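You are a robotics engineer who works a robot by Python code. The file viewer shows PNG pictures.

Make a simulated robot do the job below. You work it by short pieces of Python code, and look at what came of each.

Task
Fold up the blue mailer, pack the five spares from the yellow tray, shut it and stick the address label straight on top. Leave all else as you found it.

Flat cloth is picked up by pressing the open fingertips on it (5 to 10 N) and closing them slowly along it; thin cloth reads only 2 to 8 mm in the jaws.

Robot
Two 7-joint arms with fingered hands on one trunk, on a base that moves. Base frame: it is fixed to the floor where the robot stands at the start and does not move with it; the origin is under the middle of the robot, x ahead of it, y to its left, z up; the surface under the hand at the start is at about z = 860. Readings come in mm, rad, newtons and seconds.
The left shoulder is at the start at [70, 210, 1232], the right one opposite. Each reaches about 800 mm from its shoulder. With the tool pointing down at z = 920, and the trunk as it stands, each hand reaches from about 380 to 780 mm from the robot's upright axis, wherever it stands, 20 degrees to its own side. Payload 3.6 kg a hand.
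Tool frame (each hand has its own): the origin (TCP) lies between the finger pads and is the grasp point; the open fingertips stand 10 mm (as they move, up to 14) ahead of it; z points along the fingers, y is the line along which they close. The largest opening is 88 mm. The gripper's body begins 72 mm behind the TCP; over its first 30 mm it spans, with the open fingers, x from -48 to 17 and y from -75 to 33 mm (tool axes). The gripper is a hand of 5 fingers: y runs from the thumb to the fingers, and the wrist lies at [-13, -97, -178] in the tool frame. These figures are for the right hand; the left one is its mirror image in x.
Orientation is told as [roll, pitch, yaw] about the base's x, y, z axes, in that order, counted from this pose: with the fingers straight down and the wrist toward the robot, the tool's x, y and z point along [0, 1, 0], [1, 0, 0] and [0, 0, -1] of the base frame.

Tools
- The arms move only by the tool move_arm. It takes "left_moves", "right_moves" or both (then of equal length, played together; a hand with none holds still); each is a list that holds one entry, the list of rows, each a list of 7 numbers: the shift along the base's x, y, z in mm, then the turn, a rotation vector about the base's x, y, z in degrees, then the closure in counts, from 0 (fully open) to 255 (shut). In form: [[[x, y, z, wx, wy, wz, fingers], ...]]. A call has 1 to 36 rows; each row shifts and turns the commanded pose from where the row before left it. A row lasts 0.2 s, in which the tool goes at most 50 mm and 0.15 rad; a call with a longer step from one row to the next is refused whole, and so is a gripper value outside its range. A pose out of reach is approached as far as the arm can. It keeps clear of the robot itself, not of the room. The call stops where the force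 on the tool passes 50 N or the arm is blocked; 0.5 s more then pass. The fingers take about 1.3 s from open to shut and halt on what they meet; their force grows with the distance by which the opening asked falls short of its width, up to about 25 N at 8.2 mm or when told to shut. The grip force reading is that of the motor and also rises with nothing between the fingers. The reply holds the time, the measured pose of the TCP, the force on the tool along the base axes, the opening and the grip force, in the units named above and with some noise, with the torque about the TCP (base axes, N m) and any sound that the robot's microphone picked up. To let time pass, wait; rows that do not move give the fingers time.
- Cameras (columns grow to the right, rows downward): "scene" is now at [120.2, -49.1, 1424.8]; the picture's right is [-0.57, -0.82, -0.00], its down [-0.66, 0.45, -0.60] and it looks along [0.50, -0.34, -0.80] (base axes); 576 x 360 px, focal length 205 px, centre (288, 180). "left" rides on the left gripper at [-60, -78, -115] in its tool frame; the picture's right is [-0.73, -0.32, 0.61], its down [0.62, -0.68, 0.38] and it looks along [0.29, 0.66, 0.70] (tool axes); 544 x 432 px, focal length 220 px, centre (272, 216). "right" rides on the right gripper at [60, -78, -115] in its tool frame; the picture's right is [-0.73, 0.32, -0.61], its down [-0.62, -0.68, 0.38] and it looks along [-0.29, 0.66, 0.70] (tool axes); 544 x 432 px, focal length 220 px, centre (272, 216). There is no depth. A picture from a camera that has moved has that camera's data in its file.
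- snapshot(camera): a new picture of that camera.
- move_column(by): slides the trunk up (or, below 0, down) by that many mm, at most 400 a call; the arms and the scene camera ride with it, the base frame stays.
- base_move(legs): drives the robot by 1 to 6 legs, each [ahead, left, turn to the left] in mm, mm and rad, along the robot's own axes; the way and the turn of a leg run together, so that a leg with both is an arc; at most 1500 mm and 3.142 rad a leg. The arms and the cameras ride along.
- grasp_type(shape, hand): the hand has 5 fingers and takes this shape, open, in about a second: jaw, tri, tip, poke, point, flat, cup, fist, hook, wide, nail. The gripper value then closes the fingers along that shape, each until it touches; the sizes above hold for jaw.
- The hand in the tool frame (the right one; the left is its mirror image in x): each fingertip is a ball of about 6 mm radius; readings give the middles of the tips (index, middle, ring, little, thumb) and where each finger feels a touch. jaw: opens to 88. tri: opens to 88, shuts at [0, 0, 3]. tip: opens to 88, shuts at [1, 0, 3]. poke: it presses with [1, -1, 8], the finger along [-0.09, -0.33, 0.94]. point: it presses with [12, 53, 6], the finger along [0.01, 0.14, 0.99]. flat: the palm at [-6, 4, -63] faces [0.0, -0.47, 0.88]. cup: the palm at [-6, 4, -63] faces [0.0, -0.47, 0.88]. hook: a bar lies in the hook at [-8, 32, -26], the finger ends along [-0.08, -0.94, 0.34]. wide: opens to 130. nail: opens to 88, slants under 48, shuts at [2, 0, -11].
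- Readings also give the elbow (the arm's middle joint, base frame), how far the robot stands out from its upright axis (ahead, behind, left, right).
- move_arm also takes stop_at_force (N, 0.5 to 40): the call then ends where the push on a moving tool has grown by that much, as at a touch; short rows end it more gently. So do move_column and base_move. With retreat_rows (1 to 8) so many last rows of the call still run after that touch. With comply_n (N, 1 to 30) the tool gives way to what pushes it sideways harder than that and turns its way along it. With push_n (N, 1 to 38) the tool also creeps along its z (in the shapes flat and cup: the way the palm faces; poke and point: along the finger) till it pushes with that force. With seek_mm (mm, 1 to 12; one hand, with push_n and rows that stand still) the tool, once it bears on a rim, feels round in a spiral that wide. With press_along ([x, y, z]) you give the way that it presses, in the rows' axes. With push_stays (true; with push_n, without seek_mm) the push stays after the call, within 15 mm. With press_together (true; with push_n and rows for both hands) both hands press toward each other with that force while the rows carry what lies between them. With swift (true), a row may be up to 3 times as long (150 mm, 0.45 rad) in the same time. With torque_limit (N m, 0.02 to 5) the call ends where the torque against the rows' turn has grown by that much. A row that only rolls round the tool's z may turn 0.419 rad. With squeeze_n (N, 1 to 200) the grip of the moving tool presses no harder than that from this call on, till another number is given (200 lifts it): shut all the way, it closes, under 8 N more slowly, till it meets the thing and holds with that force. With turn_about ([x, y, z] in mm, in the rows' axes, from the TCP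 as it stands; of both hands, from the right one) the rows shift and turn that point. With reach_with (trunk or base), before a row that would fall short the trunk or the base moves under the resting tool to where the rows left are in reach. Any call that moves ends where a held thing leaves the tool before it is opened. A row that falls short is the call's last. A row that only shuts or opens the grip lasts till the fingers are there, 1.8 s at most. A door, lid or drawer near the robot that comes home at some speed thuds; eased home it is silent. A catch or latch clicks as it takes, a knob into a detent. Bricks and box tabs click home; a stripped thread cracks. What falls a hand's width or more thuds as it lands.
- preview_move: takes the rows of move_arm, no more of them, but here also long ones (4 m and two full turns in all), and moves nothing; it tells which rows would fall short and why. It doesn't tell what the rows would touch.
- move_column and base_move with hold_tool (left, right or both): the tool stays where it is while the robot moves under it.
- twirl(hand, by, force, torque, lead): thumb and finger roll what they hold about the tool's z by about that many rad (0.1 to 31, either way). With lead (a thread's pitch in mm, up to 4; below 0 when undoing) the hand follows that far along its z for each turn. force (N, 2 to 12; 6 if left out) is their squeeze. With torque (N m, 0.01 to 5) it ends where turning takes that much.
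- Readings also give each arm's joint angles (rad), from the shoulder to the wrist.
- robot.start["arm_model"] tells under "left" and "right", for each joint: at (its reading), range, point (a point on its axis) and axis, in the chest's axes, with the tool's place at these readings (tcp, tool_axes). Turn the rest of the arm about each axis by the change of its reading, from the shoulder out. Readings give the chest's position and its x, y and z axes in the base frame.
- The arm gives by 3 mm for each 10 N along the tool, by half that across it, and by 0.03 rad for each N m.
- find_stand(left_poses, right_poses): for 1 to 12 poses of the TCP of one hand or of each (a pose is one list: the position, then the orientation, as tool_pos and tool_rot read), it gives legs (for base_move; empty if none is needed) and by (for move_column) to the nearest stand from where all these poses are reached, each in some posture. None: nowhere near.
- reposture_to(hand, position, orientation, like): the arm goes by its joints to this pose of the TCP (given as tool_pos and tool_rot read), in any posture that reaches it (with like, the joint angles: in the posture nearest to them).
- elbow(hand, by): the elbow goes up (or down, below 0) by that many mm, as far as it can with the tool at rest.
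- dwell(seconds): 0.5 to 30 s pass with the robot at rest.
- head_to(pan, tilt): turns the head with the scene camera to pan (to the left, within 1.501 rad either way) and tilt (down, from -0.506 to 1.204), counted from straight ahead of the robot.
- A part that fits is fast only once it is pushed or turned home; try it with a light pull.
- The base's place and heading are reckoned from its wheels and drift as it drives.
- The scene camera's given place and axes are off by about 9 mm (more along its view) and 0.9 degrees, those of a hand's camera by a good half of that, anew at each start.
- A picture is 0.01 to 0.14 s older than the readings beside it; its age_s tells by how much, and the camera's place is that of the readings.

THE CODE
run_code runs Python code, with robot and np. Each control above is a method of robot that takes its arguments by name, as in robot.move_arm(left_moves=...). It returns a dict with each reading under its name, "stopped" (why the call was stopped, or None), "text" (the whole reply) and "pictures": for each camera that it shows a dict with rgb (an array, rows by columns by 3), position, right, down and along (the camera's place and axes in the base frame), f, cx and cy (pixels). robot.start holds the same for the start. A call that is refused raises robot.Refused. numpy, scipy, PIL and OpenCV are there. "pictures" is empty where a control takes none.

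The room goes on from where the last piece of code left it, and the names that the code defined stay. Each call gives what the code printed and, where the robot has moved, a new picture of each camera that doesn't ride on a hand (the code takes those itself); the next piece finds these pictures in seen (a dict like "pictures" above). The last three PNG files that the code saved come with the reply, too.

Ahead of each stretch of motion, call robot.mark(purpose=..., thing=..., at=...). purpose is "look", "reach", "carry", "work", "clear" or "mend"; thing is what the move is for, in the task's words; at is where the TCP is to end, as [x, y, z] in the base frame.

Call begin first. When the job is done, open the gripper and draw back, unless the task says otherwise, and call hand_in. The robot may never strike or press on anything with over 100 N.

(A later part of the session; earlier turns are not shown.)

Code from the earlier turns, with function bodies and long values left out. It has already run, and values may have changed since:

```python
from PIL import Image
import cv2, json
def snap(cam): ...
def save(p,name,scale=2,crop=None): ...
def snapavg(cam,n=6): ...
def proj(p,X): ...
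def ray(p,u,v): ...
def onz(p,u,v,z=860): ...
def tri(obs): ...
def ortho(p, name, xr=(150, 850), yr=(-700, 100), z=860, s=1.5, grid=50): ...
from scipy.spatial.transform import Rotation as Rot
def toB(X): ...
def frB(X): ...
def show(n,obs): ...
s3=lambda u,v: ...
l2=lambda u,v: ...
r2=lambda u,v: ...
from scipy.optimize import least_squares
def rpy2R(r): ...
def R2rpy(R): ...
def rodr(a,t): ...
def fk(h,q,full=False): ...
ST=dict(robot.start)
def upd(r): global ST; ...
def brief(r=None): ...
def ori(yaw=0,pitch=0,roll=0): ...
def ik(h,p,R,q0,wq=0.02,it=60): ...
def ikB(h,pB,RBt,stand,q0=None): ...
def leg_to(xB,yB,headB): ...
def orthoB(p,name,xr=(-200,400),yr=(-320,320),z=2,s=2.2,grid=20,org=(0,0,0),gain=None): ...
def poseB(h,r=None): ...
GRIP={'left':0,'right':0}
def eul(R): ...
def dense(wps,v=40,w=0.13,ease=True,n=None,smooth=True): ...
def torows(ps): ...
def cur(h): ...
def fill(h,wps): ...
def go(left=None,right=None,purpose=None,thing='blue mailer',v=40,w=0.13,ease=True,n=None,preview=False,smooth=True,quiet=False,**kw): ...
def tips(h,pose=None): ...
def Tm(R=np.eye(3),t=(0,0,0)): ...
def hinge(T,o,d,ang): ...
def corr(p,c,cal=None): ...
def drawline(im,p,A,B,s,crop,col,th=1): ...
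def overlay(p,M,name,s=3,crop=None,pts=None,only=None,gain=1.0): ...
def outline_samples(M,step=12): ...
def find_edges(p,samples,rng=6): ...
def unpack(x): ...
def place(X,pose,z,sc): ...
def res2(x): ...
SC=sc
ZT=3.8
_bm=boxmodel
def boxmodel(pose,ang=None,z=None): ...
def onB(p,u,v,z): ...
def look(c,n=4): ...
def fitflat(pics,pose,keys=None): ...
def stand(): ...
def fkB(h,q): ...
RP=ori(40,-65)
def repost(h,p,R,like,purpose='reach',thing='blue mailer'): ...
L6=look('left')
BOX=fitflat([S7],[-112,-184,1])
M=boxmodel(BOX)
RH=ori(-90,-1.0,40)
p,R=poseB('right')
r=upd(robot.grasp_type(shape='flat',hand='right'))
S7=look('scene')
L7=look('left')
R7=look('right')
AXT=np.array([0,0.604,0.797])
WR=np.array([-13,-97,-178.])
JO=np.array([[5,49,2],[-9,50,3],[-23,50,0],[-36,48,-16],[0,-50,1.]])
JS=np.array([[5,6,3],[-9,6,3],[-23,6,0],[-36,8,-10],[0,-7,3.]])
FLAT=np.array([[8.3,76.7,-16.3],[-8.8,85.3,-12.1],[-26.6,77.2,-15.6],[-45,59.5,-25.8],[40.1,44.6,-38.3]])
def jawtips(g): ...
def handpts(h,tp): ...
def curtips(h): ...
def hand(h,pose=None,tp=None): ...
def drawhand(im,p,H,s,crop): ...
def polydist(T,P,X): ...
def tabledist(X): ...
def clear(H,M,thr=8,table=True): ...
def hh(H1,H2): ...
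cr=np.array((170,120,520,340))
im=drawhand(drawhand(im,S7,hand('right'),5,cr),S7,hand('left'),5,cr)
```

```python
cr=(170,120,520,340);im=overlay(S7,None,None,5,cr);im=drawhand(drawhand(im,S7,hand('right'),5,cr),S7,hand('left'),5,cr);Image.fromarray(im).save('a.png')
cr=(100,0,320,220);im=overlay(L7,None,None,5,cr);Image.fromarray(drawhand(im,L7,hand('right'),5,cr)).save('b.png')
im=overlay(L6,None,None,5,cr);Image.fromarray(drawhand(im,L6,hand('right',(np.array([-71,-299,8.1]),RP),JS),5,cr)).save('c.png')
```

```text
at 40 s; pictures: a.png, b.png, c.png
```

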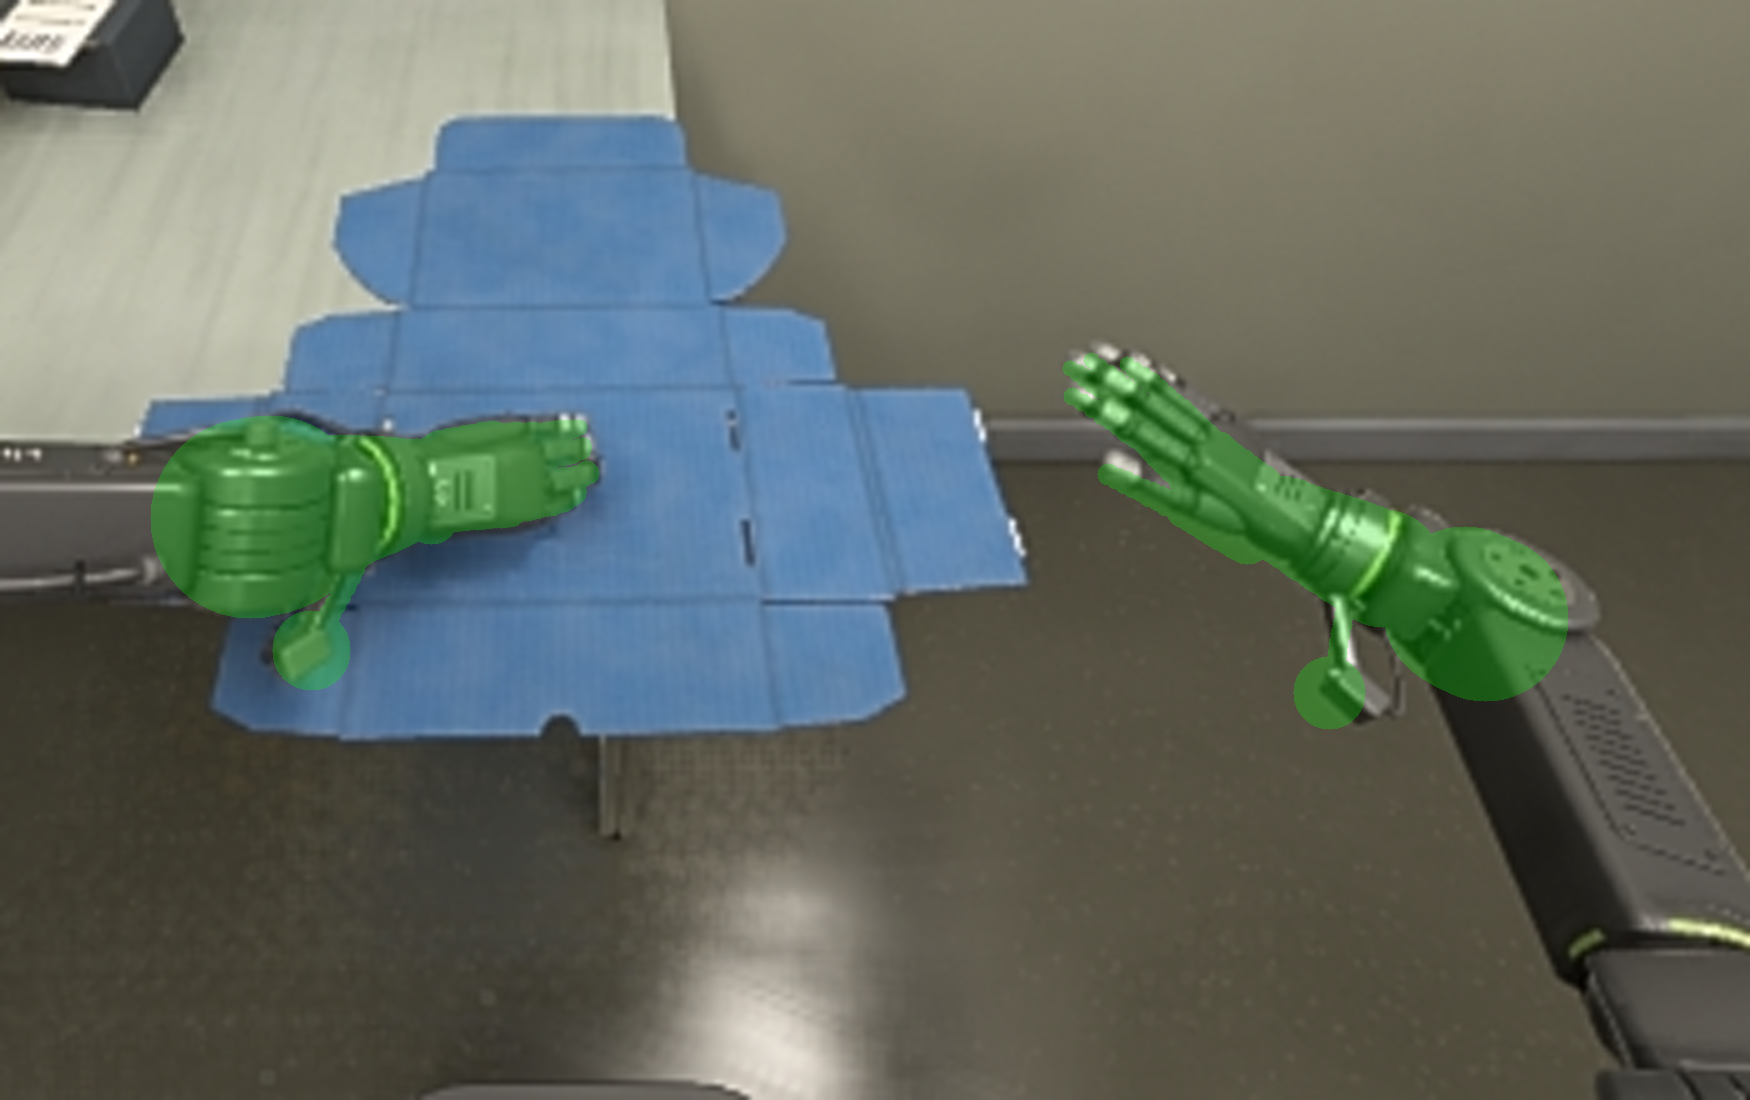

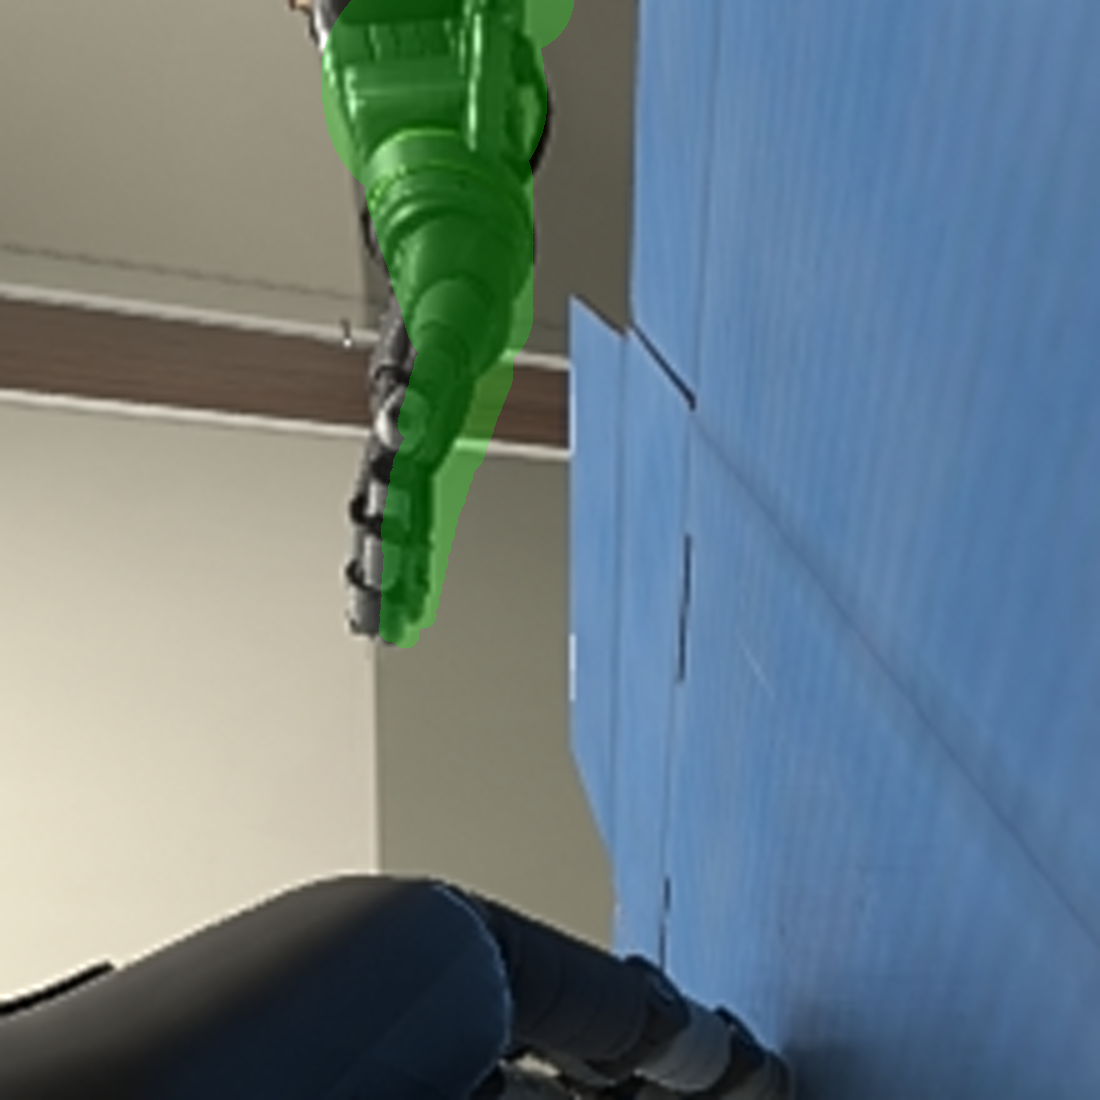

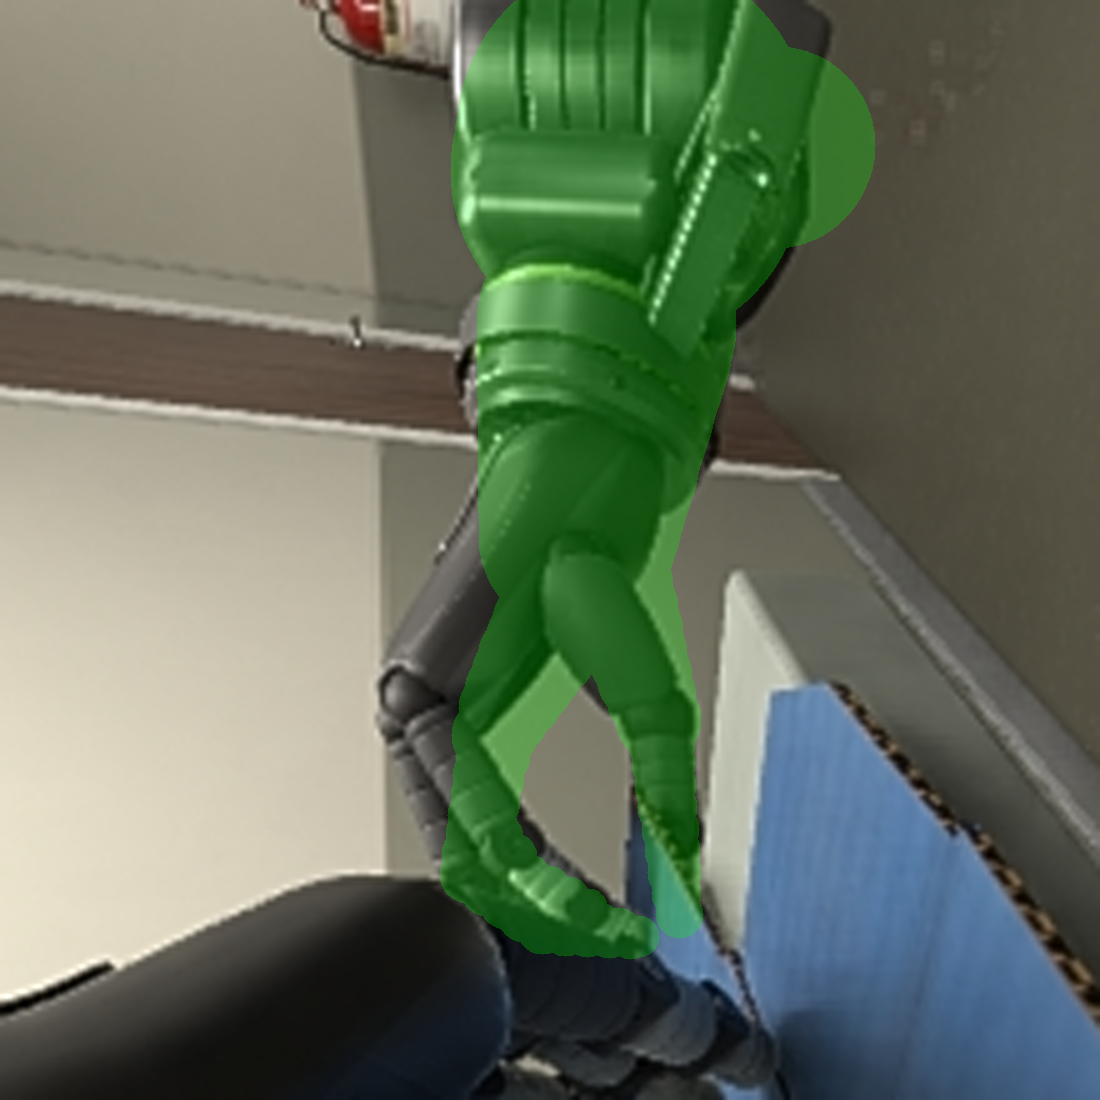

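```python
def handpts(h,tp):
    C=[];Rr=[];N=[]
    def cap(a,b,r0,r1,n):
        a=np.array(a,float);b=np.array(b,float);m=max(2,int(np.linalg.norm(b-a)/5)+1)
        for t in np.linspace(0,1,m):C.append(a+(b-a)*t);Rr.append(r0+(r1-r0)*t);N.append(n)
    mcp=np.array([[6,19,-61],[-9,23,-59],[-23,19,-61],[-36,9,-66.]]);ln=[73,77,73,66]
    for i,n in enumerate(['index','middle','ring','little']):
        a,b=mcp[i],np.array(tp[i],float);d=np.linalg.norm(b-a);u=(b-a)/d;o=np.array([0,u[2],-u[1]]);hh=max(3,0.7*np.sqrt(max(0,(ln[i]/2)**2-(d/2)**2)))
        k1=a+u*d*0.45+o*hh;k2=a+u*d*0.78+o*max(3,hh*0.65)
        cap(a,k1,8.5,7.5,n);cap(k1,k2,7.5,7,n);cap(k2,b,7,5.5,n)
        cap(a+[0,-3,2],WR+AXT*115+[(a[0]+13)*0.6,3,-2],10,16,'palm')
    tb=np.array([4,-26,-78.]) if tp[4][0]<25 else np.array([12,-22,-88.]);t=np.array(tp[4],float);k=tb+(t-tb)*0.45
    if tp[4][0]<25:k=k+[0,-7,0]
    cap(tb,k,15,11,'thumb');cap(k,t,9,6.5,'thumb')
    cap(WR+AXT*105,WR+AXT*50,26,34,'collar');cap(WR+AXT*10,WR,48,48,'wrist')
    cam=np.array([62,-86,-126.]);cap(cam,cam+[1,-5,-5],17,17,'cam');cap(cam,WR+AXT*62+[30,0,0],6,6,'bracket')
    C=np.array(C)
    if h=='left':C[:,0]*=-1
    return C,np.array(Rr),np.array(N)
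def flatori(yaw,slope,roll=0):
    "flat hand: fingers along yaw, sloping down by slope, rolled about the fingers (+ = local left side up)"
    return Rot.from_euler('xyz',[roll,slope,yaw],degrees=True).as_matrix()@ori(0,-28.1)
def at(R,pt,X): return (np.array(X,float)-R@np.array(pt,float),R)
BOX=[-109,-181,1.3]
def bx(x,y,z=0): return Rot.from_euler('z',BOX[2],degrees=True).apply([x,y,0])+[BOX[0],BOX[1],ZT+z]
def pushed(H,key,panels,ang,hi=150):
    "largest fold angle at which the panels still touch the hand"
    for a in np.arange(hi,-2,-1.):
        M=boxmodel(BOX,{**ang,key:a})
        for k in panels:
            d=polydist(*M[k],H[0])[0]-H[1]
            if d.min()<0: 
                i=d.argmin();T=M[k][0];return a,k,str(H[2][i]),((H[0][i]-T[:3,3])@T[:3,:3]).round().tolist()
    return None
def report(path,h,tp,key,panels,subs,ang,q0=None,other=None,hi=150):
    q=np.array(ST[h+'_joint angles'] if q0 is None else q0)
    for w in path:
        H=hand(h,w,tp);pu=pushed(H,key,panels,ang,hi);a={**ang,key:(pu[0]+1 if pu else ang.get(key,0))}
        q,e,er,mg=ikB(h,w[0],w[1],stand(),q)
        M=boxmodel(BOX,a)
        print(np.round(w[0]),pu,{s:(pushed(H,s,[s],a,100) or [None])[0] for s in subs},clear(H,{k:v for k,v in M.items() if k not in panels and k not in subs}),'ik',round(e),round(mg,2),*([clear(other,M,12,False),hh(H,other)] if other else []))
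mid=FLAT[1];th=FLAT[4]
pathB=[at(flatori(66,12,0),mid,bx(165,-235,-25)),
 at(flatori(74,12,0),mid,bx(168,-170,-38)),
 at(flatori(76,12,0),mid,bx(168,-108,-30)),
 at(flatori(76,12,-5),mid,bx(168,-106,5)),
 at(flatori(76,12,-10),mid,bx(165,-95,32)),
 at(flatori(76,12,-15),mid,bx(158,-62,55)),
 at(flatori(76,12,-15),th,bx(77+62*np.cos(1.1)+7,-92,62*np.sin(1.1)-4)),
 at(flatori(76,12,-15),th,bx(77+8,-92,64)),
 at(flatori(76,12,-15),th,bx(77-64*0.26+8,-92,64)),
 at(flatori(76,12,-15),th,bx(77-64*0.5+7,-92,59))]
report(pathB,'right',FLAT,'B',['B','lid'],['eBR','wR'],{},other=hand('left'))
```

```text
[  21. -480.  -56.] None {'eBR': None, 'wR': None} {} ik 6 0.14 {'base': ('index', -2)} (246, 'thumb', 'ring')
[  33. -420.  -69.] None {'eBR': None, 'wR': None} {} ik 25 0.0 {'base': ('index', -2)} (200, 'thumb', 'ring')
[  34. -359.  -61.] None {'eBR': np.float64(12.0), 'wR': None} {'table': ('middle', 5)} ik 8 0.17 {'base': ('index', -2)} (149, 'thumb', 'ring')
[  38. -358.  -27.] (np.float64(16.0), 'B', 'index', [70.0, -124.0, -6.0]) {'eBR': np.float64(36.0), 'wR': np.float64(9.0)} {'table': ('middle', 5)} ik 0 0.29 {'base': ('index', -2)} (143, 'thumb', 'ring')
[  39. -349.   -0.] (np.float64(39.0), 'B', 'index', [76.0, -119.0, -8.0]) {'eBR': np.float64(79.0), 'wR': np.float64(12.0)} {} ik 0 0.39 {'base': ('index', -2)} (133, 'thumb', 'ring')
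[  36. -317.   23.] (np.float64(78.0), 'B', 'thumb', [68.0, -116.0, -8.0]) {'eBR': np.float64(31.0), 'wR': None} {} ik 0 0.49 {'base': ('index', -2)} (106, 'thumb', 'little')
[  49. -312.   18.] (np.float64(67.0), 'B', 'thumb', [74.0, -121.0, -8.0]) {'eBR': np.float64(12.0), 'wR': np.float64(8.0)} {} ik 0 0.47 {'base': ('index', -2)} (113, 'thumb', 'little')
[  22. -313.   31.] (np.float64(90.0), 'B', 'thumb', [75.0, -116.0, -9.0]) {'eBR': None, 'wR': np.float64(2.0)} {} ik 0 0.52 {'base': ('index', -2)} (95, 'thumb', 'little')
[   6. -313.   31.] (np.float64(105.0), 'B', 'thumb', [64.0, -92.0, -8.0]) {'eBR': None, 'wR': None} {} ik 0 0.54 {'base': ('index', -2)} (85, 'thumb', 'little')
[ -11. -313.   26.] (np.float64(120.0), 'B', 'thumb', [63.0, -92.0, -8.0]) {'eBR': None, 'wR': None} {} ik 0 0.57 {'base': ('index', -2)} (76, 'thumb', 'little')
at 40 s; pictures: none, as the robot has not moved
```

```python
def wallpt(phi,rho,y,off,side=1):
    f=np.radians(phi);return bx(side*(76.7+rho*np.cos(f)+off*np.sin(f)),y,rho*np.sin(f)-off*np.cos(f))
idx=FLAT[0]
pathB=[at(flatori(60,10,0),mid,bx(165,-215,-22)),
 at(flatori(68,12,0),mid,bx(172,-160,-34)),
 at(flatori(74,12,0),mid,bx(174,-112,-26)),
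 at(flatori(74,12,-10),mid,wallpt(12,100,-111,18)),
 at(flatori(76,12,-24),mid,wallpt(25,102,-100,18)),
 at(flatori(76,12,-30),mid,wallpt(40,106,-68,22)),
 at(flatori(76,12,-30),th,wallpt(55,60,-95,9)),
 at(flatori(76,12,-25),th,wallpt(72,62,-92,8)),
 at(flatori(76,12,-20),th,wallpt(90,62,-90,8)),
 at(flatori(76,12,-15),th,wallpt(105,62,-90,8)),
 at(flatori(76,12,-15),th,wallpt(120,62,-90,8))]
report(pathB,'right',FLAT,'B',['B','lid'],['eBR','wR'],{},other=hand('left'))
D=go(right=pathB,preview=True,v=22)
print([(a,clear(hand('left'),boxmodel(BOX,{'B':a}),15,False)) for a in (120,125,130,135)])
```

```text
[  15. -455.  -56.] None {'eBR': None, 'wR': None} {'iR': ('thumb', 7)} ik 0 0.38 {'base': ('index', -2)} (221, 'thumb', 'ring')
[  29. -407.  -65.] None {'eBR': None, 'wR': None} {} ik 2 0.14 {'base': ('index', -2)} (186, 'thumb', 'ring')
[  37. -362.  -57.] None {'eBR': np.float64(14.0), 'wR': None} {} ik 6 0.14 {'base': ('index', -2)} (153, 'thumb', 'ring')
[  50. -364.  -29.] (np.float64(6.0), 'lid', 'middle', [25.0, -116.0, -4.0]) {'eBR': np.float64(38.0), 'wR': np.float64(38.0)} {'table': ('middle', 8)} ik 0 0.34 {'base': ('index', -2)} (152, 'thumb', 'ring')
[  63. -356.   -4.] (np.float64(25.0), 'lid', 'middle', [25.0, -114.0, -8.0]) {'eBR': np.float64(29.0), 'wR': np.float64(25.0)} {} ik 0 0.45 {'base': ('index', -2)} (148, 'thumb', 'ring')
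[  63. -325.   22.] (np.float64(59.0), 'B', 'thumb', [61.0, -120.0, -8.0]) {'eBR': np.float64(22.0), 'wR': None} {} ik 0 0.54 {'base': ('index', -2)} (124, 'thumb', 'ring')
[  65. -314.   25.] (np.float64(62.0), 'B', 'thumb', [69.0, -119.0, -10.0]) {'eBR': np.float64(17.0), 'wR': np.float64(8.0)} {} ik 0 0.55 {'base': ('index', -2)} (120, 'thumb', 'little')
[  48. -312.   33.] (np.float64(76.0), 'B', 'thumb', [75.0, -121.0, -9.0]) {'eBR': None, 'wR': np.float64(10.0)} {} ik 0 0.55 {'base': ('index', -2)} (107, 'thumb', 'little')
[  26. -311.   33.] (np.float64(91.0), 'B', 'thumb', [76.0, -119.0, -10.0]) {'eBR': None, 'wR': np.float64(2.0)} {} ik 0 0.55 {'base': ('index', -2)} (93, 'thumb', 'little')
[   6. -311.   29.] (np.float64(105.0), 'B', 'thumb', [62.0, -90.0, -8.0]) {'eBR': None, 'wR': None} {} ik 0 0.55 {'base': ('index', -2)} (83, 'thumb', 'little')
[ -10. -311.   24.] (np.float64(120.0), 'B', 'thumb', [62.0, -90.0, -8.0]) {'eBR': None, 'wR': None} {} ik 0 0.57 {'base': ('index', -2)} (75, 'thumb', 'little')
23 rows; right hand would fall short: row 11 (row 11: the arm is stretched; short by 12.0 mm and 0.017 rad; another posture of the arm reaches the last pose; with reach_with the robot looks for a place from which the rows are in reach)
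right fingertips at the last pose, as now bent (base frame): [[290.0, -604.0, 921.0], [311.0, -602.0, 926.0], [324.0, -617.0, 929.0], [331.0, -644.0, 937.0], [252.0, -628.0, 926.0]]
[(120, {'base': ('index', -2)}), (125, {'base': ('index', -2), 'wL': ('wrist', 12)}), (130, {'base': ('index', -2), 'B': ('little', 13), 'lid': ('wrist', -2), 'wL': ('wrist', -6), 'flap': ('wrist', 1)}), (135, {'base': ('index', -2), 'B': ('little', 6), 'lid': ('wrist', -18), 'wL': ('wrist', -23), 'flap': ('wrist', -13)})]
at 42 s; pictures: scene
```

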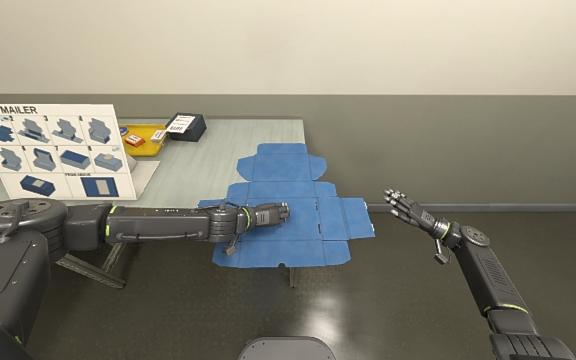

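```python
pathB=[at(flatori(60,10,-3),mid,bx(162,-215,-18)),
 at(flatori(66,13,-8),mid,bx(168,-158,-27)),
 at(flatori(70,14,-10),mid,bx(168,-111,-20)),
 at(flatori(72,13,-14),mid,wallpt(12,95,-110,16)),
 at(flatori(76,12,-24),mid,wallpt(25,100,-100,18)),
 at(flatori(76,12,-30),mid,wallpt(36,110,-70,26)),
 at(flatori(76,12,-30),th,wallpt(58,60,-94,9)),
 at(flatori(76,12,-25),th,wallpt(72,60,-92,8)),
 at(flatori(76,12,-20),th,wallpt(90,60,-90,8)),
 at(flatori(76,12,-15),th,wallpt(105,61,-90,8)),
 at(flatori(76,12,-15),th,wallpt(120,61,-90,8))]
report(pathB[:7],'right',FLAT,'B',['B','lid'],['eBR','wR'],{})
D=go(right=pathB,preview=True,v=22)
```

```text
[  14. -456.  -53.] None {'eBR': None, 'wR': None} {'iR': ('thumb', 5)} ik 0 0.41
[  29. -407.  -58.] None {'eBR': np.float64(0.0), 'wR': None} {} ik 0 0.44
[  34. -363.  -49.] None {'eBR': np.float64(20.0), 'wR': np.float64(11.0)} {'table': ('middle', 7)} ik 0 0.46
[  45. -364.  -27.] (np.float64(11.0), 'B', 'index', [74.0, -123.0, -6.0]) {'eBR': np.float64(39.0), 'wR': np.float64(21.0)} {'table': ('middle', 7)} ik 0 0.45
[  61. -356.   -5.] (np.float64(26.0), 'B', 'index', [80.0, -119.0, -7.0]) {'eBR': np.float64(28.0), 'wR': np.float64(21.0)} {} ik 0 0.45
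[  72. -327.   15.] (np.float64(48.0), 'B', 'thumb', [62.0, -122.0, -8.0]) {'eBR': np.float64(25.0), 'wR': np.float64(7.0)} {} ik 0 0.52
[  63. -313.   28.] (np.float64(65.0), 'B', 'thumb', [72.0, -122.0, -9.0]) {'eBR': np.float64(13.0), 'wR': np.float64(8.0)} {} ik 0 0.56
22 rows; every row is in reach
right fingertips at the last pose, as now bent (base frame): [[291.0, -604.0, 920.0], [312.0, -602.0, 925.0], [325.0, -617.0, 928.0], [332.0, -643.0, 938.0], [252.0, -628.0, 925.0]]
at 44 s; pictures: scene
```

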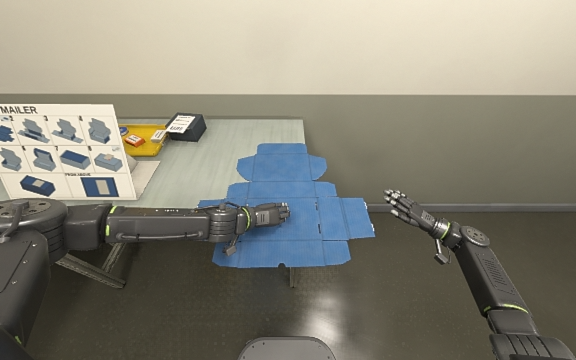

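```python
D=dense(fill('right',pathB[:3]),v=22);M=boxmodel(BOX)
cl=[clear(hand('right',d,FLAT),M,6) for d in D];print(cl)
if all(c.get('iR',(0,9))[1]>0 and c.get('R',(0,9))[1]>0 for c in cl):
    r=go(right=pathB[:3],purpose='reach',v=26,quiet=True)
    r=go(right=pathB[3:5],purpose='work',v=12)
    def views(ang,crop=(170,100,480,320),s=5,M=None):
        global Sx,Lx,Rx
        Sx=look('scene');Lx=look('left',3);Rx=look('right',3);M=M or boxmodel(BOX,ang)
        overlay(Sx,M,'a.png',s,crop);overlay(Lx,M,'b.png',2);overlay(Rx,M,'c.png',2)
    views({'B':26})
```

```text
[{}, {}, {}, {}, {}, {'iR': ('thumb', 3)}, {'iR': ('thumb', -2)}, {'iR': ('thumb', 3)}, {}, {}, {'eBR': ('index', 0)}, {'eBR': ('index', -9)}, {'eBR': ('thumb', -9), 'wR': ('little', -2)}, {'B': ('index', 6), 'eBR': ('thumb', -8), 'wR': ('little', -5)}]
at 44 s; pictures: none, as the robot has not moved
```

```python
pathB[0]=at(flatori(62,12,-3),mid,bx(176,-222,-8))
pathB[1]=at(flatori(66,13,-8),mid,bx(172,-160,-27))
def views(ang,crop=(170,100,480,320),s=5,M=None):
    global Sx,Lx,Rx
    Sx=look('scene');Lx=look('left',3);Rx=look('right',3);M=M if M is not None else (boxmodel(BOX,ang) if ang is not None else None)
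    overlay(Sx,M,'a.png',s,crop);overlay(Lx,M,'b.png',2);overlay(Rx,M,'c.png',2)
D=dense(fill('right',pathB[:3]),v=22);M=boxmodel(BOX)
cl=[clear(hand('right',d,FLAT),M,8) for d in D];print(cl)
if all(c.get('iR',(0,9))[1]>3 and c.get('R',(0,9))[1]>3 for c in cl):
    r=go(right=pathB[:3],purpose='reach',v=26,quiet=True)
    r=go(right=pathB[3:5],purpose='work',v=12)
    views({'B':26})
```

```text
[{}, {}, {}, {}, {}, {}, {}, {}, {}, {}, {}, {'eBR': ('index', 0)}, {'eBR': ('index', -9), 'wR': ('ring', 8)}, {'eBR': ('index', -9), 'wR': ('little', -2)}, {'B': ('index', 6), 'eBR': ('thumb', -8), 'wR': ('little', -5), 'table': ('middle', 7)}]
t 49.4 stopped None
left B [-109.9 -144.2   20.9] rot [ 0.703 -0.035 -1.786] F [ 1.1  0.6 10.4] gap 80.3 gf 0.0 q [ 1.2   0.78 -1.85  1.99  0.18 -0.49  0.19]
right B [  61.9 -357.    -6.4] rot [-0.426 -0.236  1.315] F [-1.1 -1.  -2.8] gap 0.2 gf 0.2 q [ 0.81  0.38 -0.6   0.81  1.61 -1.04 -1.83]
 err right [ 0.4 -0.9 -1.7] [-0.2 -0.2  0.2]
['left_still pressing with: 6', 'left_touch: [[-7.0, 45.9, 9.5], -, -, -, -]', 'right_touch: [[10.0, 28.3, -71.6], [-11.1, 74.5, -39.1], -, -, -]', "right joints allow a turn about the tool's z of: [1.745, -0.349]"]
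at 50 s; pictures: scene, a.png, b.png, c.png
```

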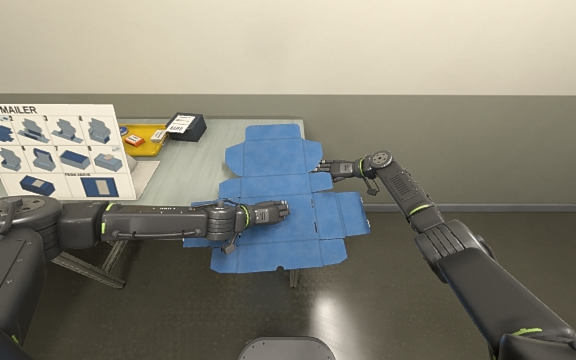

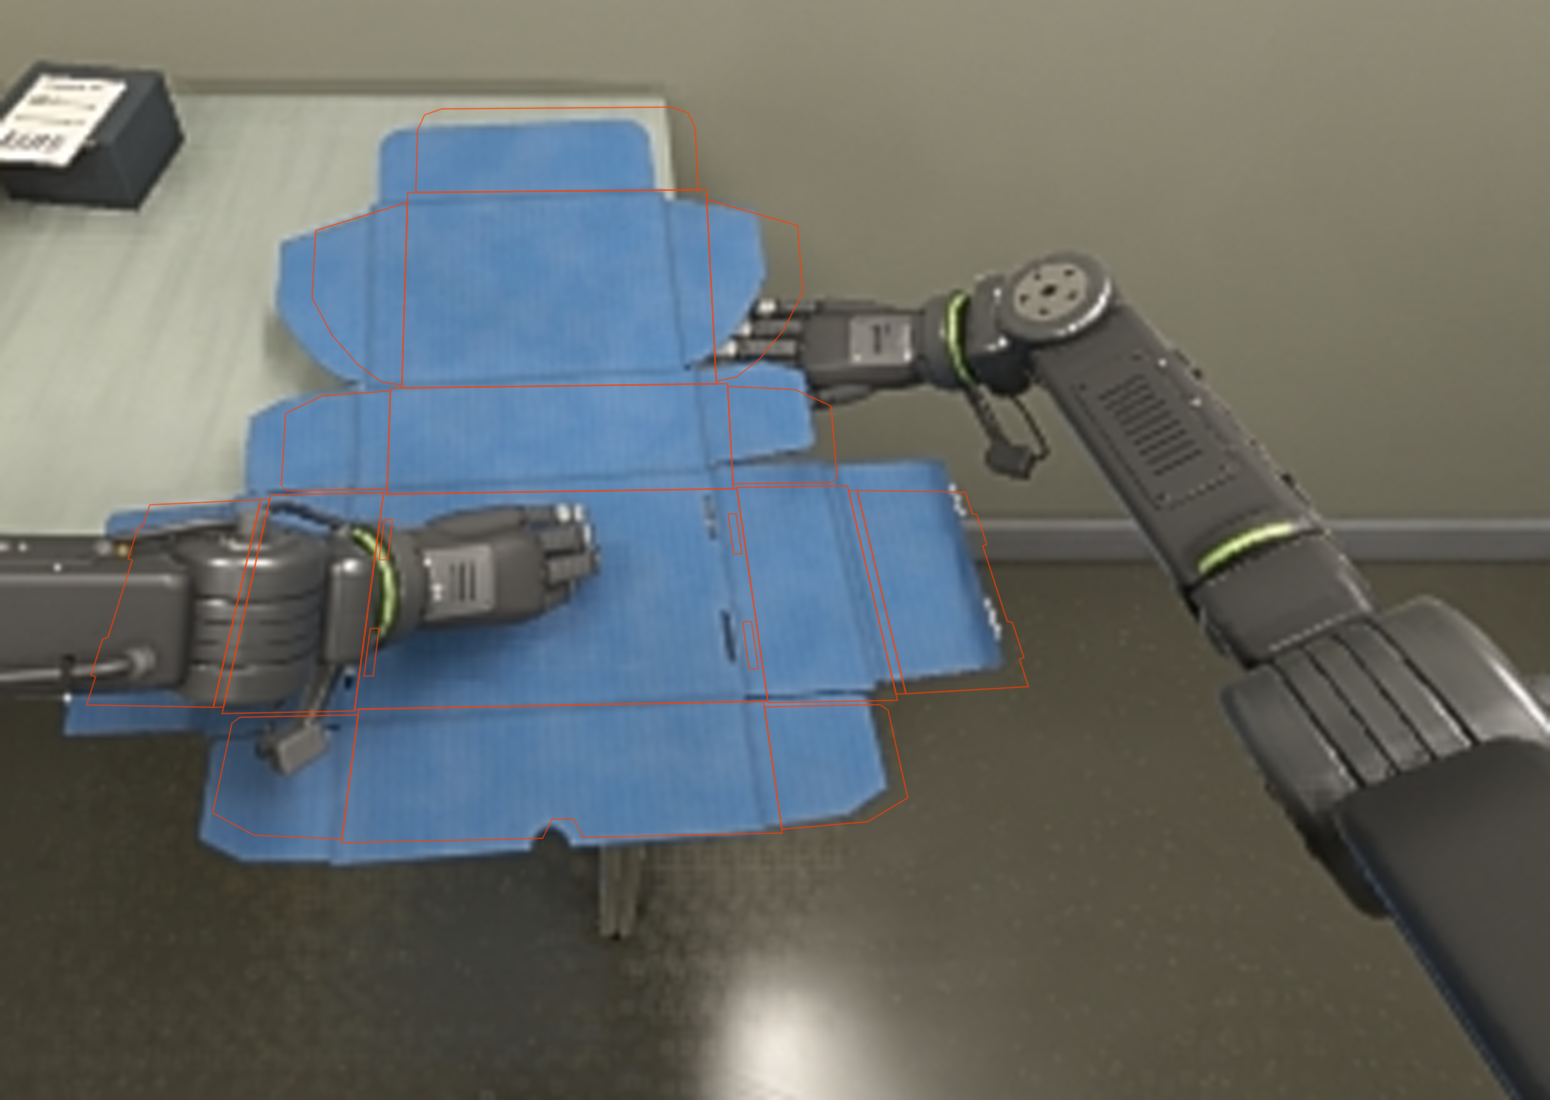

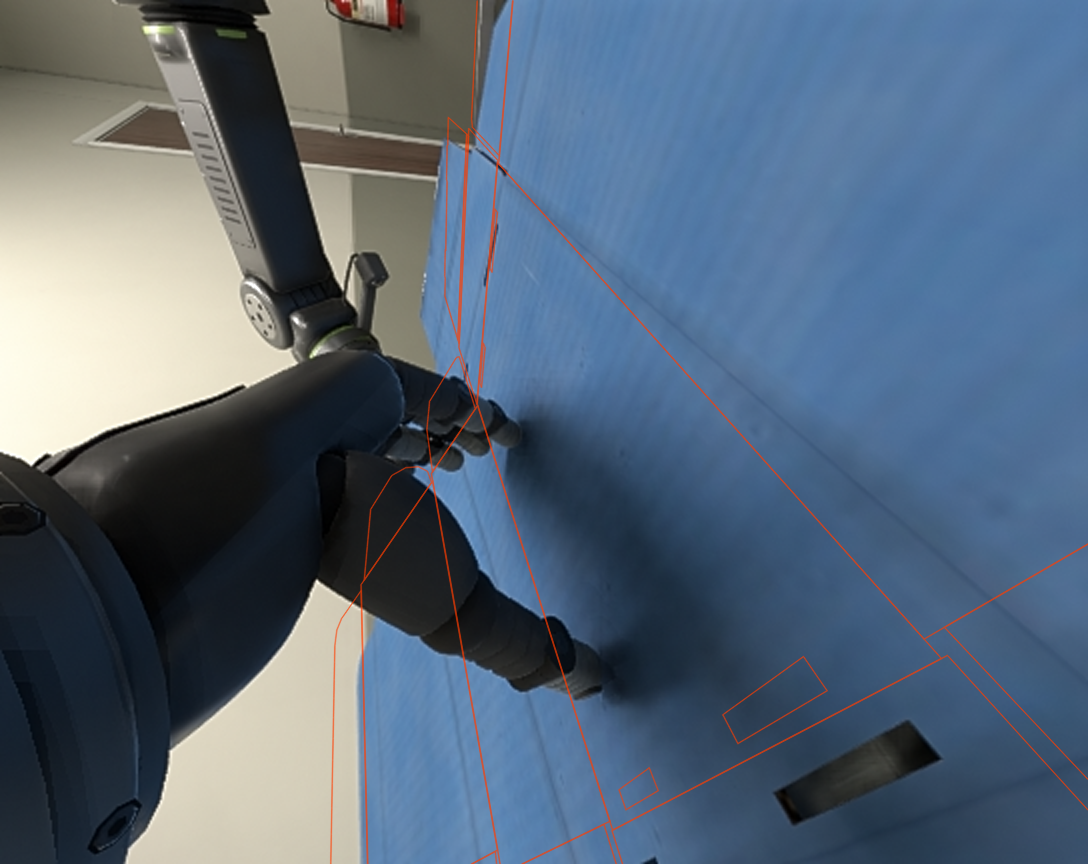

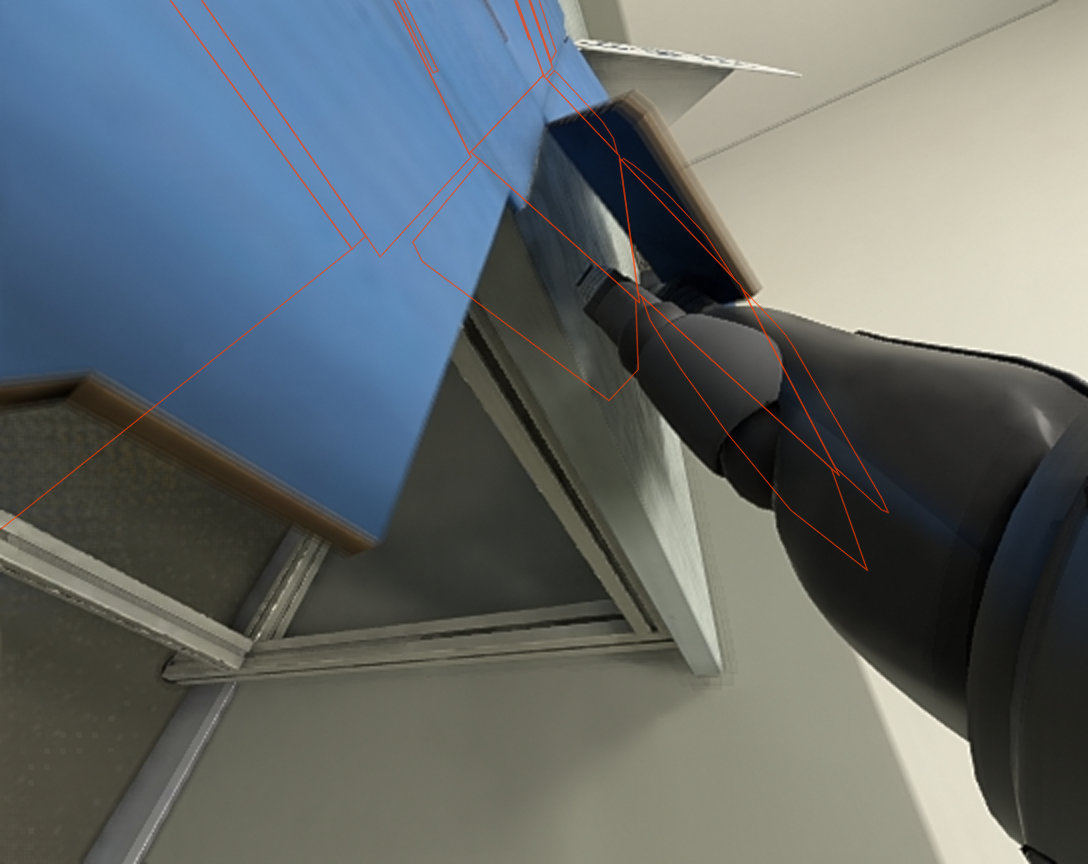

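```python
r=go(left=[(None,None)],n=8,ease=False,purpose='work',push_n=16,press_along=[0,0,-1],push_stays=True)
print(r['left_fingertips'],r['right_fingertips'])
views({'B':26})
```

```text
t 52.5 stopped None
left B [-109.8 -144.8   17.3] rot [ 0.703 -0.037 -1.791] F [-0.7  1.7 13.5] gap 78.5 gf 0.0 q [ 1.18  0.78 -1.84  1.98  0.18 -0.48  0.19]
right B [  61.9 -358.4   -6.6] rot [-0.422 -0.236  1.31 ] F [-0.7 -3.3 -3.6] gap 0.2 gf 0.0 q [ 0.81  0.38 -0.6   0.81  1.61 -1.04 -1.83]
 err left [ 0.1 -0.6 -3.6] [-0.1  0.  -0.3]
['left_mean force: [0.25, 2.11, 10.96]', 'left_still pressing with: 16', 'left_touch: [[-6.7, 45.6, 8.9], -, -, -, -]', 'right_mean force: [0.24, -0.8, -3.4]', 'right_touch: [[10.8, 35.8, -65.4], -, [-27.1, 67.5, -39.9], -, -]', "left joints allow a turn about the tool's z of: [0.698, -2.618]"]
[[-3.2, 40.5, 4.3], [8.4, 50.5, 3.1], [23.2, 49.3, -1.1], [35.7, 47.9, -15.9], [0.2, -49.7, 0.7]] [[9.7, 81.2, -21.2], [-9.2, 86.3, -13.3], [-27.2, 80.0, -17.9], [-46.4, 61.6, -28.1], [33.1, 47.3, -40.1]]
at 54 s; pictures: scene, a.png, b.png, c.png
```

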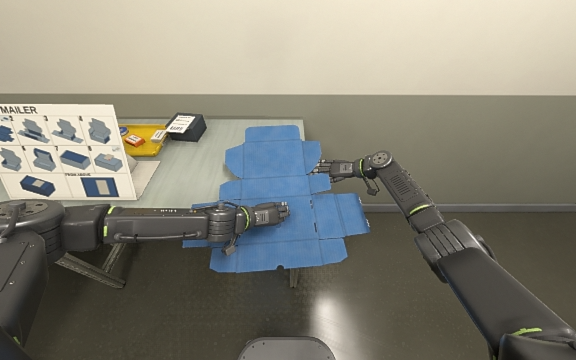

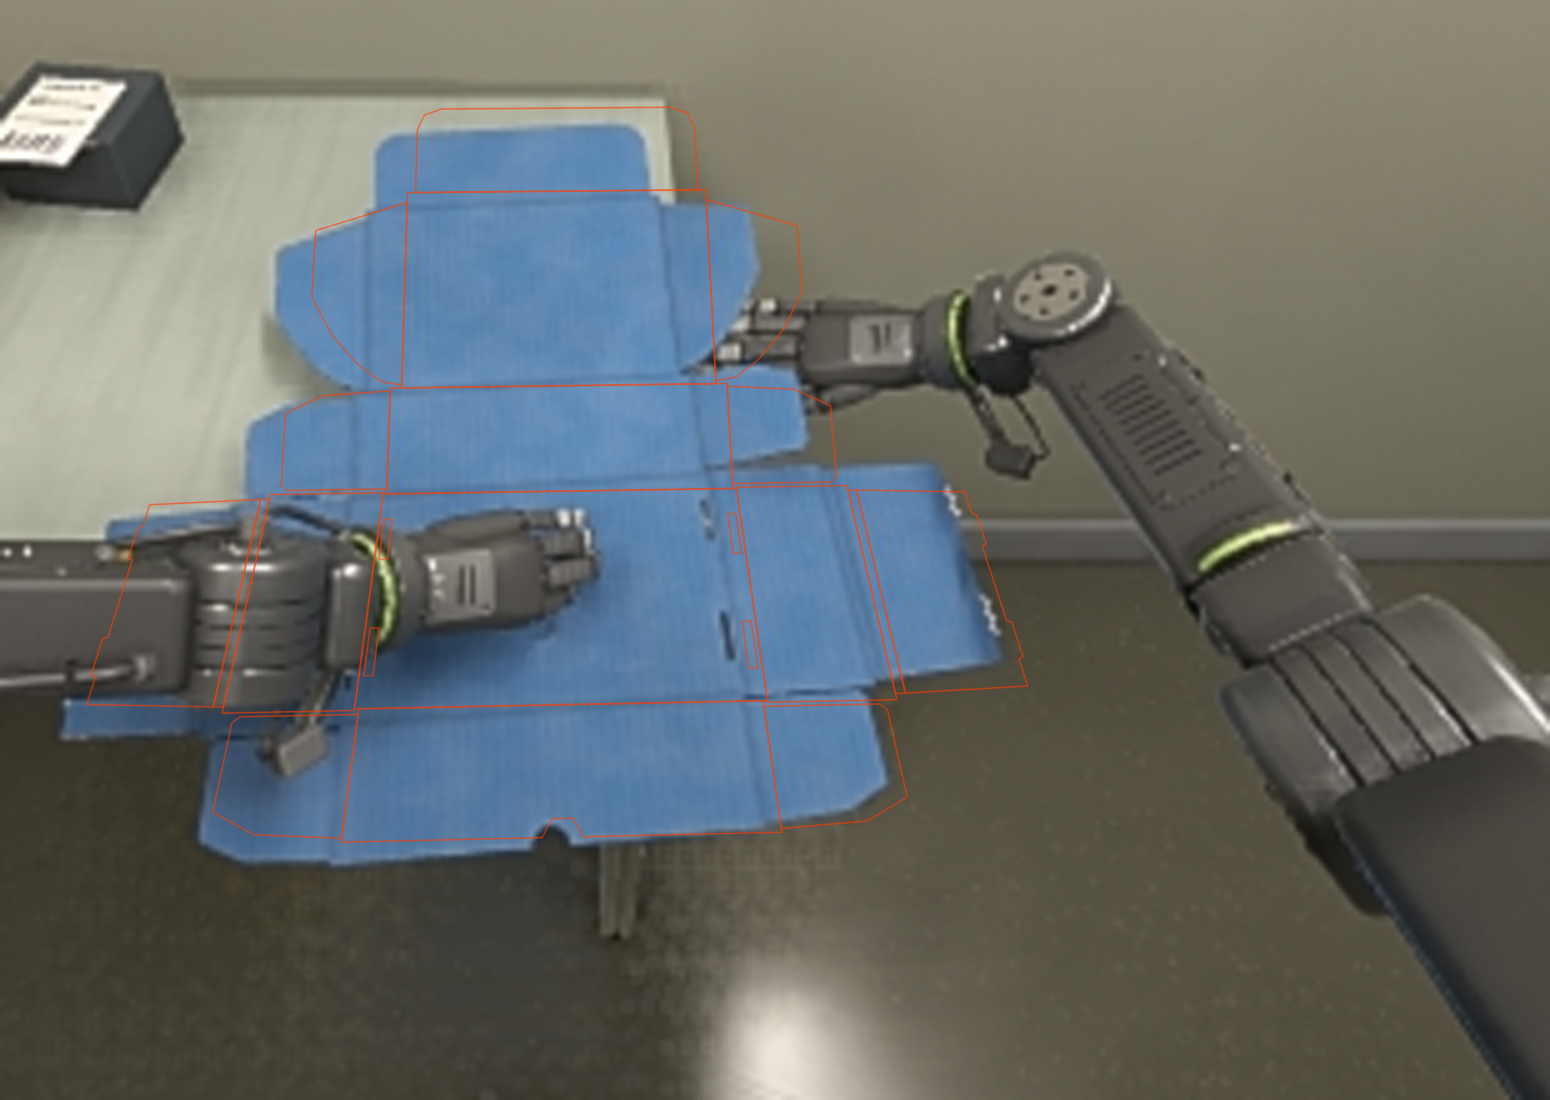

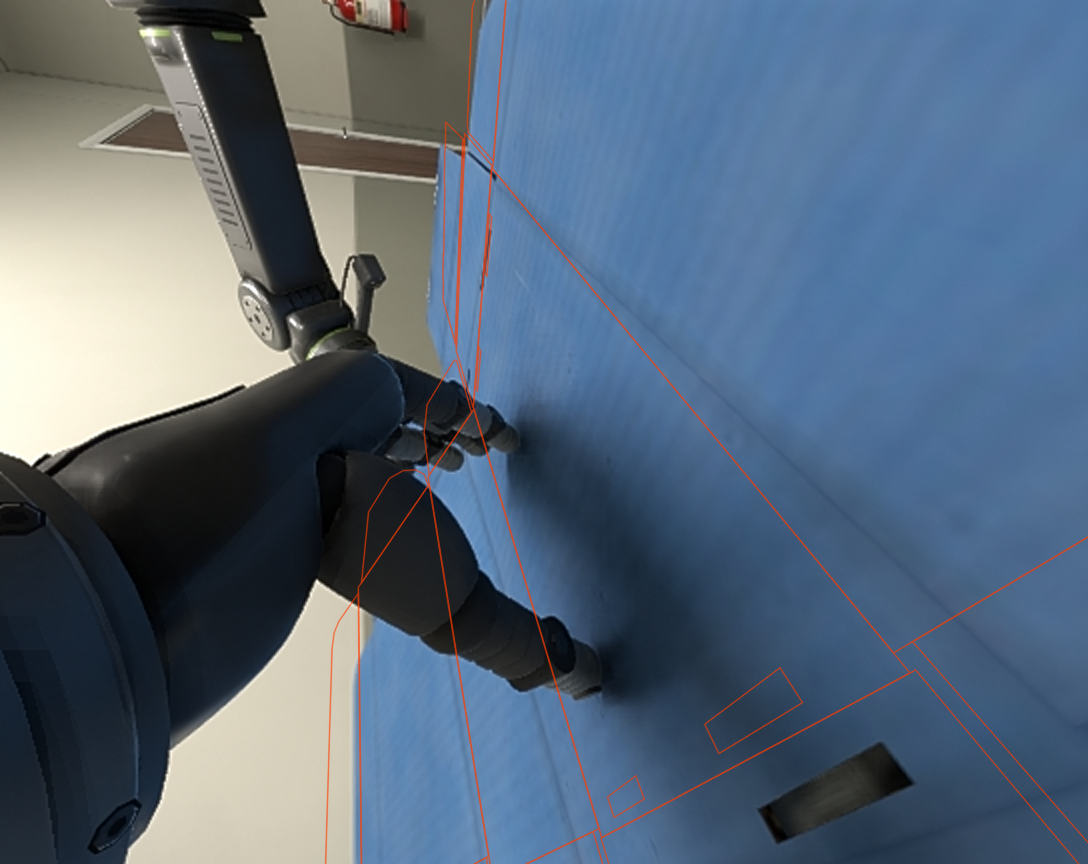

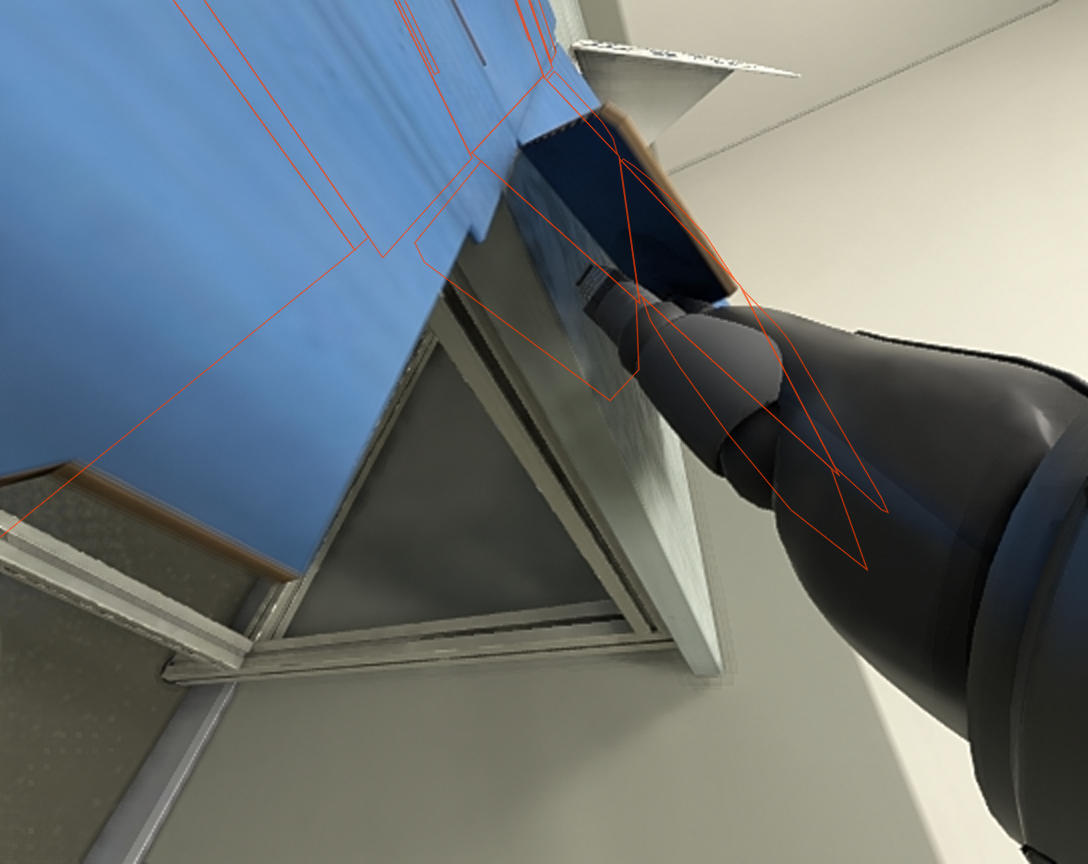

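```python
def boxmodel(pose,ang=None,z=None):
    pose=list(pose)+[0]*(6-len(pose))   # x,y,yaw,dz,roll(x),pitch(y)
    M=_bm((0,0,0),ang,0);Rz=Rot.from_euler('xyz',[pose[4],pose[5],pose[2]],degrees=True).as_matrix();t=np.array([pose[0],pose[1],(ZT if z is None else z)+pose[3]]);out={}
    for k,(T,P) in M.items(): out[k]=(Tm(Rz@T[:3,:3],Rz@(T[:3,3]*SC)+t),(P*SC)@Rz.T+t)
    return out
def fitpts(obs,pose,ang,free,npose=3,prior=0.02):
    "obs: (picture, panel, vertex index or local xy, (u,v))"
    pose=list(pose)+[0]*(6-len(pose))
    def un(x): return list(x[:npose])+pose[npose:],{**ang,**dict(zip(free,x[npose:]))}
    x0=np.array(pose[:npose]+[ang.get(k,0) for k in free],float)
    def f(x):
        M=boxmodel(*un(x));o=[]
        for p,k,i,uv in obs:
            X=M[k][1][i] if np.isscalar(i) else M[k][0][:3,:3]@(np.array([i[0],i[1],0])*SC)+M[k][0][:3,3]
            o.append(proj(p,frB(X))-uv)
        return np.r_[np.concatenate(o),(x-x0)*prior]
    s=least_squares(f,x0,loss='soft_l1');po,an=un(s.x)
    print('pose',np.round(po,1),{k:round(float(v),1) for k,v in an.items()},'res',np.linalg.norm(f(s.x)[:2*len(obs)].reshape(-1,2),axis=1).round(1))
    return [float(v) for v in po],{k:float(v) for k,v in an.items()}
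def sp(u,v,crop=(170,100),s=5): return (crop[0]+u/s,crop[1]+v/s)
def hp(u,v): return (u/2,v/2)
obs=[(Sx,'F',1,sp(779,825)),(Sx,'F',6,sp(331,866)),(Sx,'iR',11 and 1,sp(938,464)),(Sx,'iR',10,sp(1001,660)),(Sx,'wL',5,sp(277,254)),(Sx,'wR',5,sp(751,207)),(Sx,'lid',2,sp(661,194)),(Sx,'B',2,sp(697,370)),(Sx,'eBR',3,sp(797,375)),(Sx,'eBL',3,sp(246,432)),
(Sx,'base',(-41,-117),sp(727,636)),(Sx,'base',(41,-117),sp(707,518)),
(Lx,'base',(-57,114),hp(882,742)),(Lx,'base',(-57,119.5),hp(914,783)),(Lx,'base',(-25,114),hp(757,809)),(Lx,'base',(-25,119.5),hp(780,843)),(Lx,'base',(-78,-120),hp(497,178)),(Rx,'iR',1,hp(293,577)),(Rx,'R',1,hp(478,240))]
po,an=fitpts(obs,BOX,{'B':20},['B','lid','eBR','wR','R','iR'],6)
M=boxmodel(po,an);overlay(Sx,M,'a.png',5,(170,100,480,320));overlay(Rx,M,'c.png',2);
print(clear(hand('right'),M),tips('right').round(0))
```

```text
pose [-111.4 -164.9    4.8    5.7   -0.7   -5.3] {'B': 12.0, 'lid': 0.3, 'eBR': 15.8, 'wR': 17.5, 'R': -4.3, 'iR': 5.3} res [2.8 0.4 1.  1.1 0.8 0.7 0.9 1.4 0.1 1.7 0.3 0.1 3.3 0.7 2.7 0.1 5.  6.4
 1.4]
{'eBR': ('index', -2), 'wR': ('ring', 7)} [[  48. -282.   27.]
 [  69. -278.   29.]
 [  83. -288.   39.]
 [  95. -310.   51.]
 [  17. -316.   27.]]
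at 54 s; pictures: a.png, c.png
```

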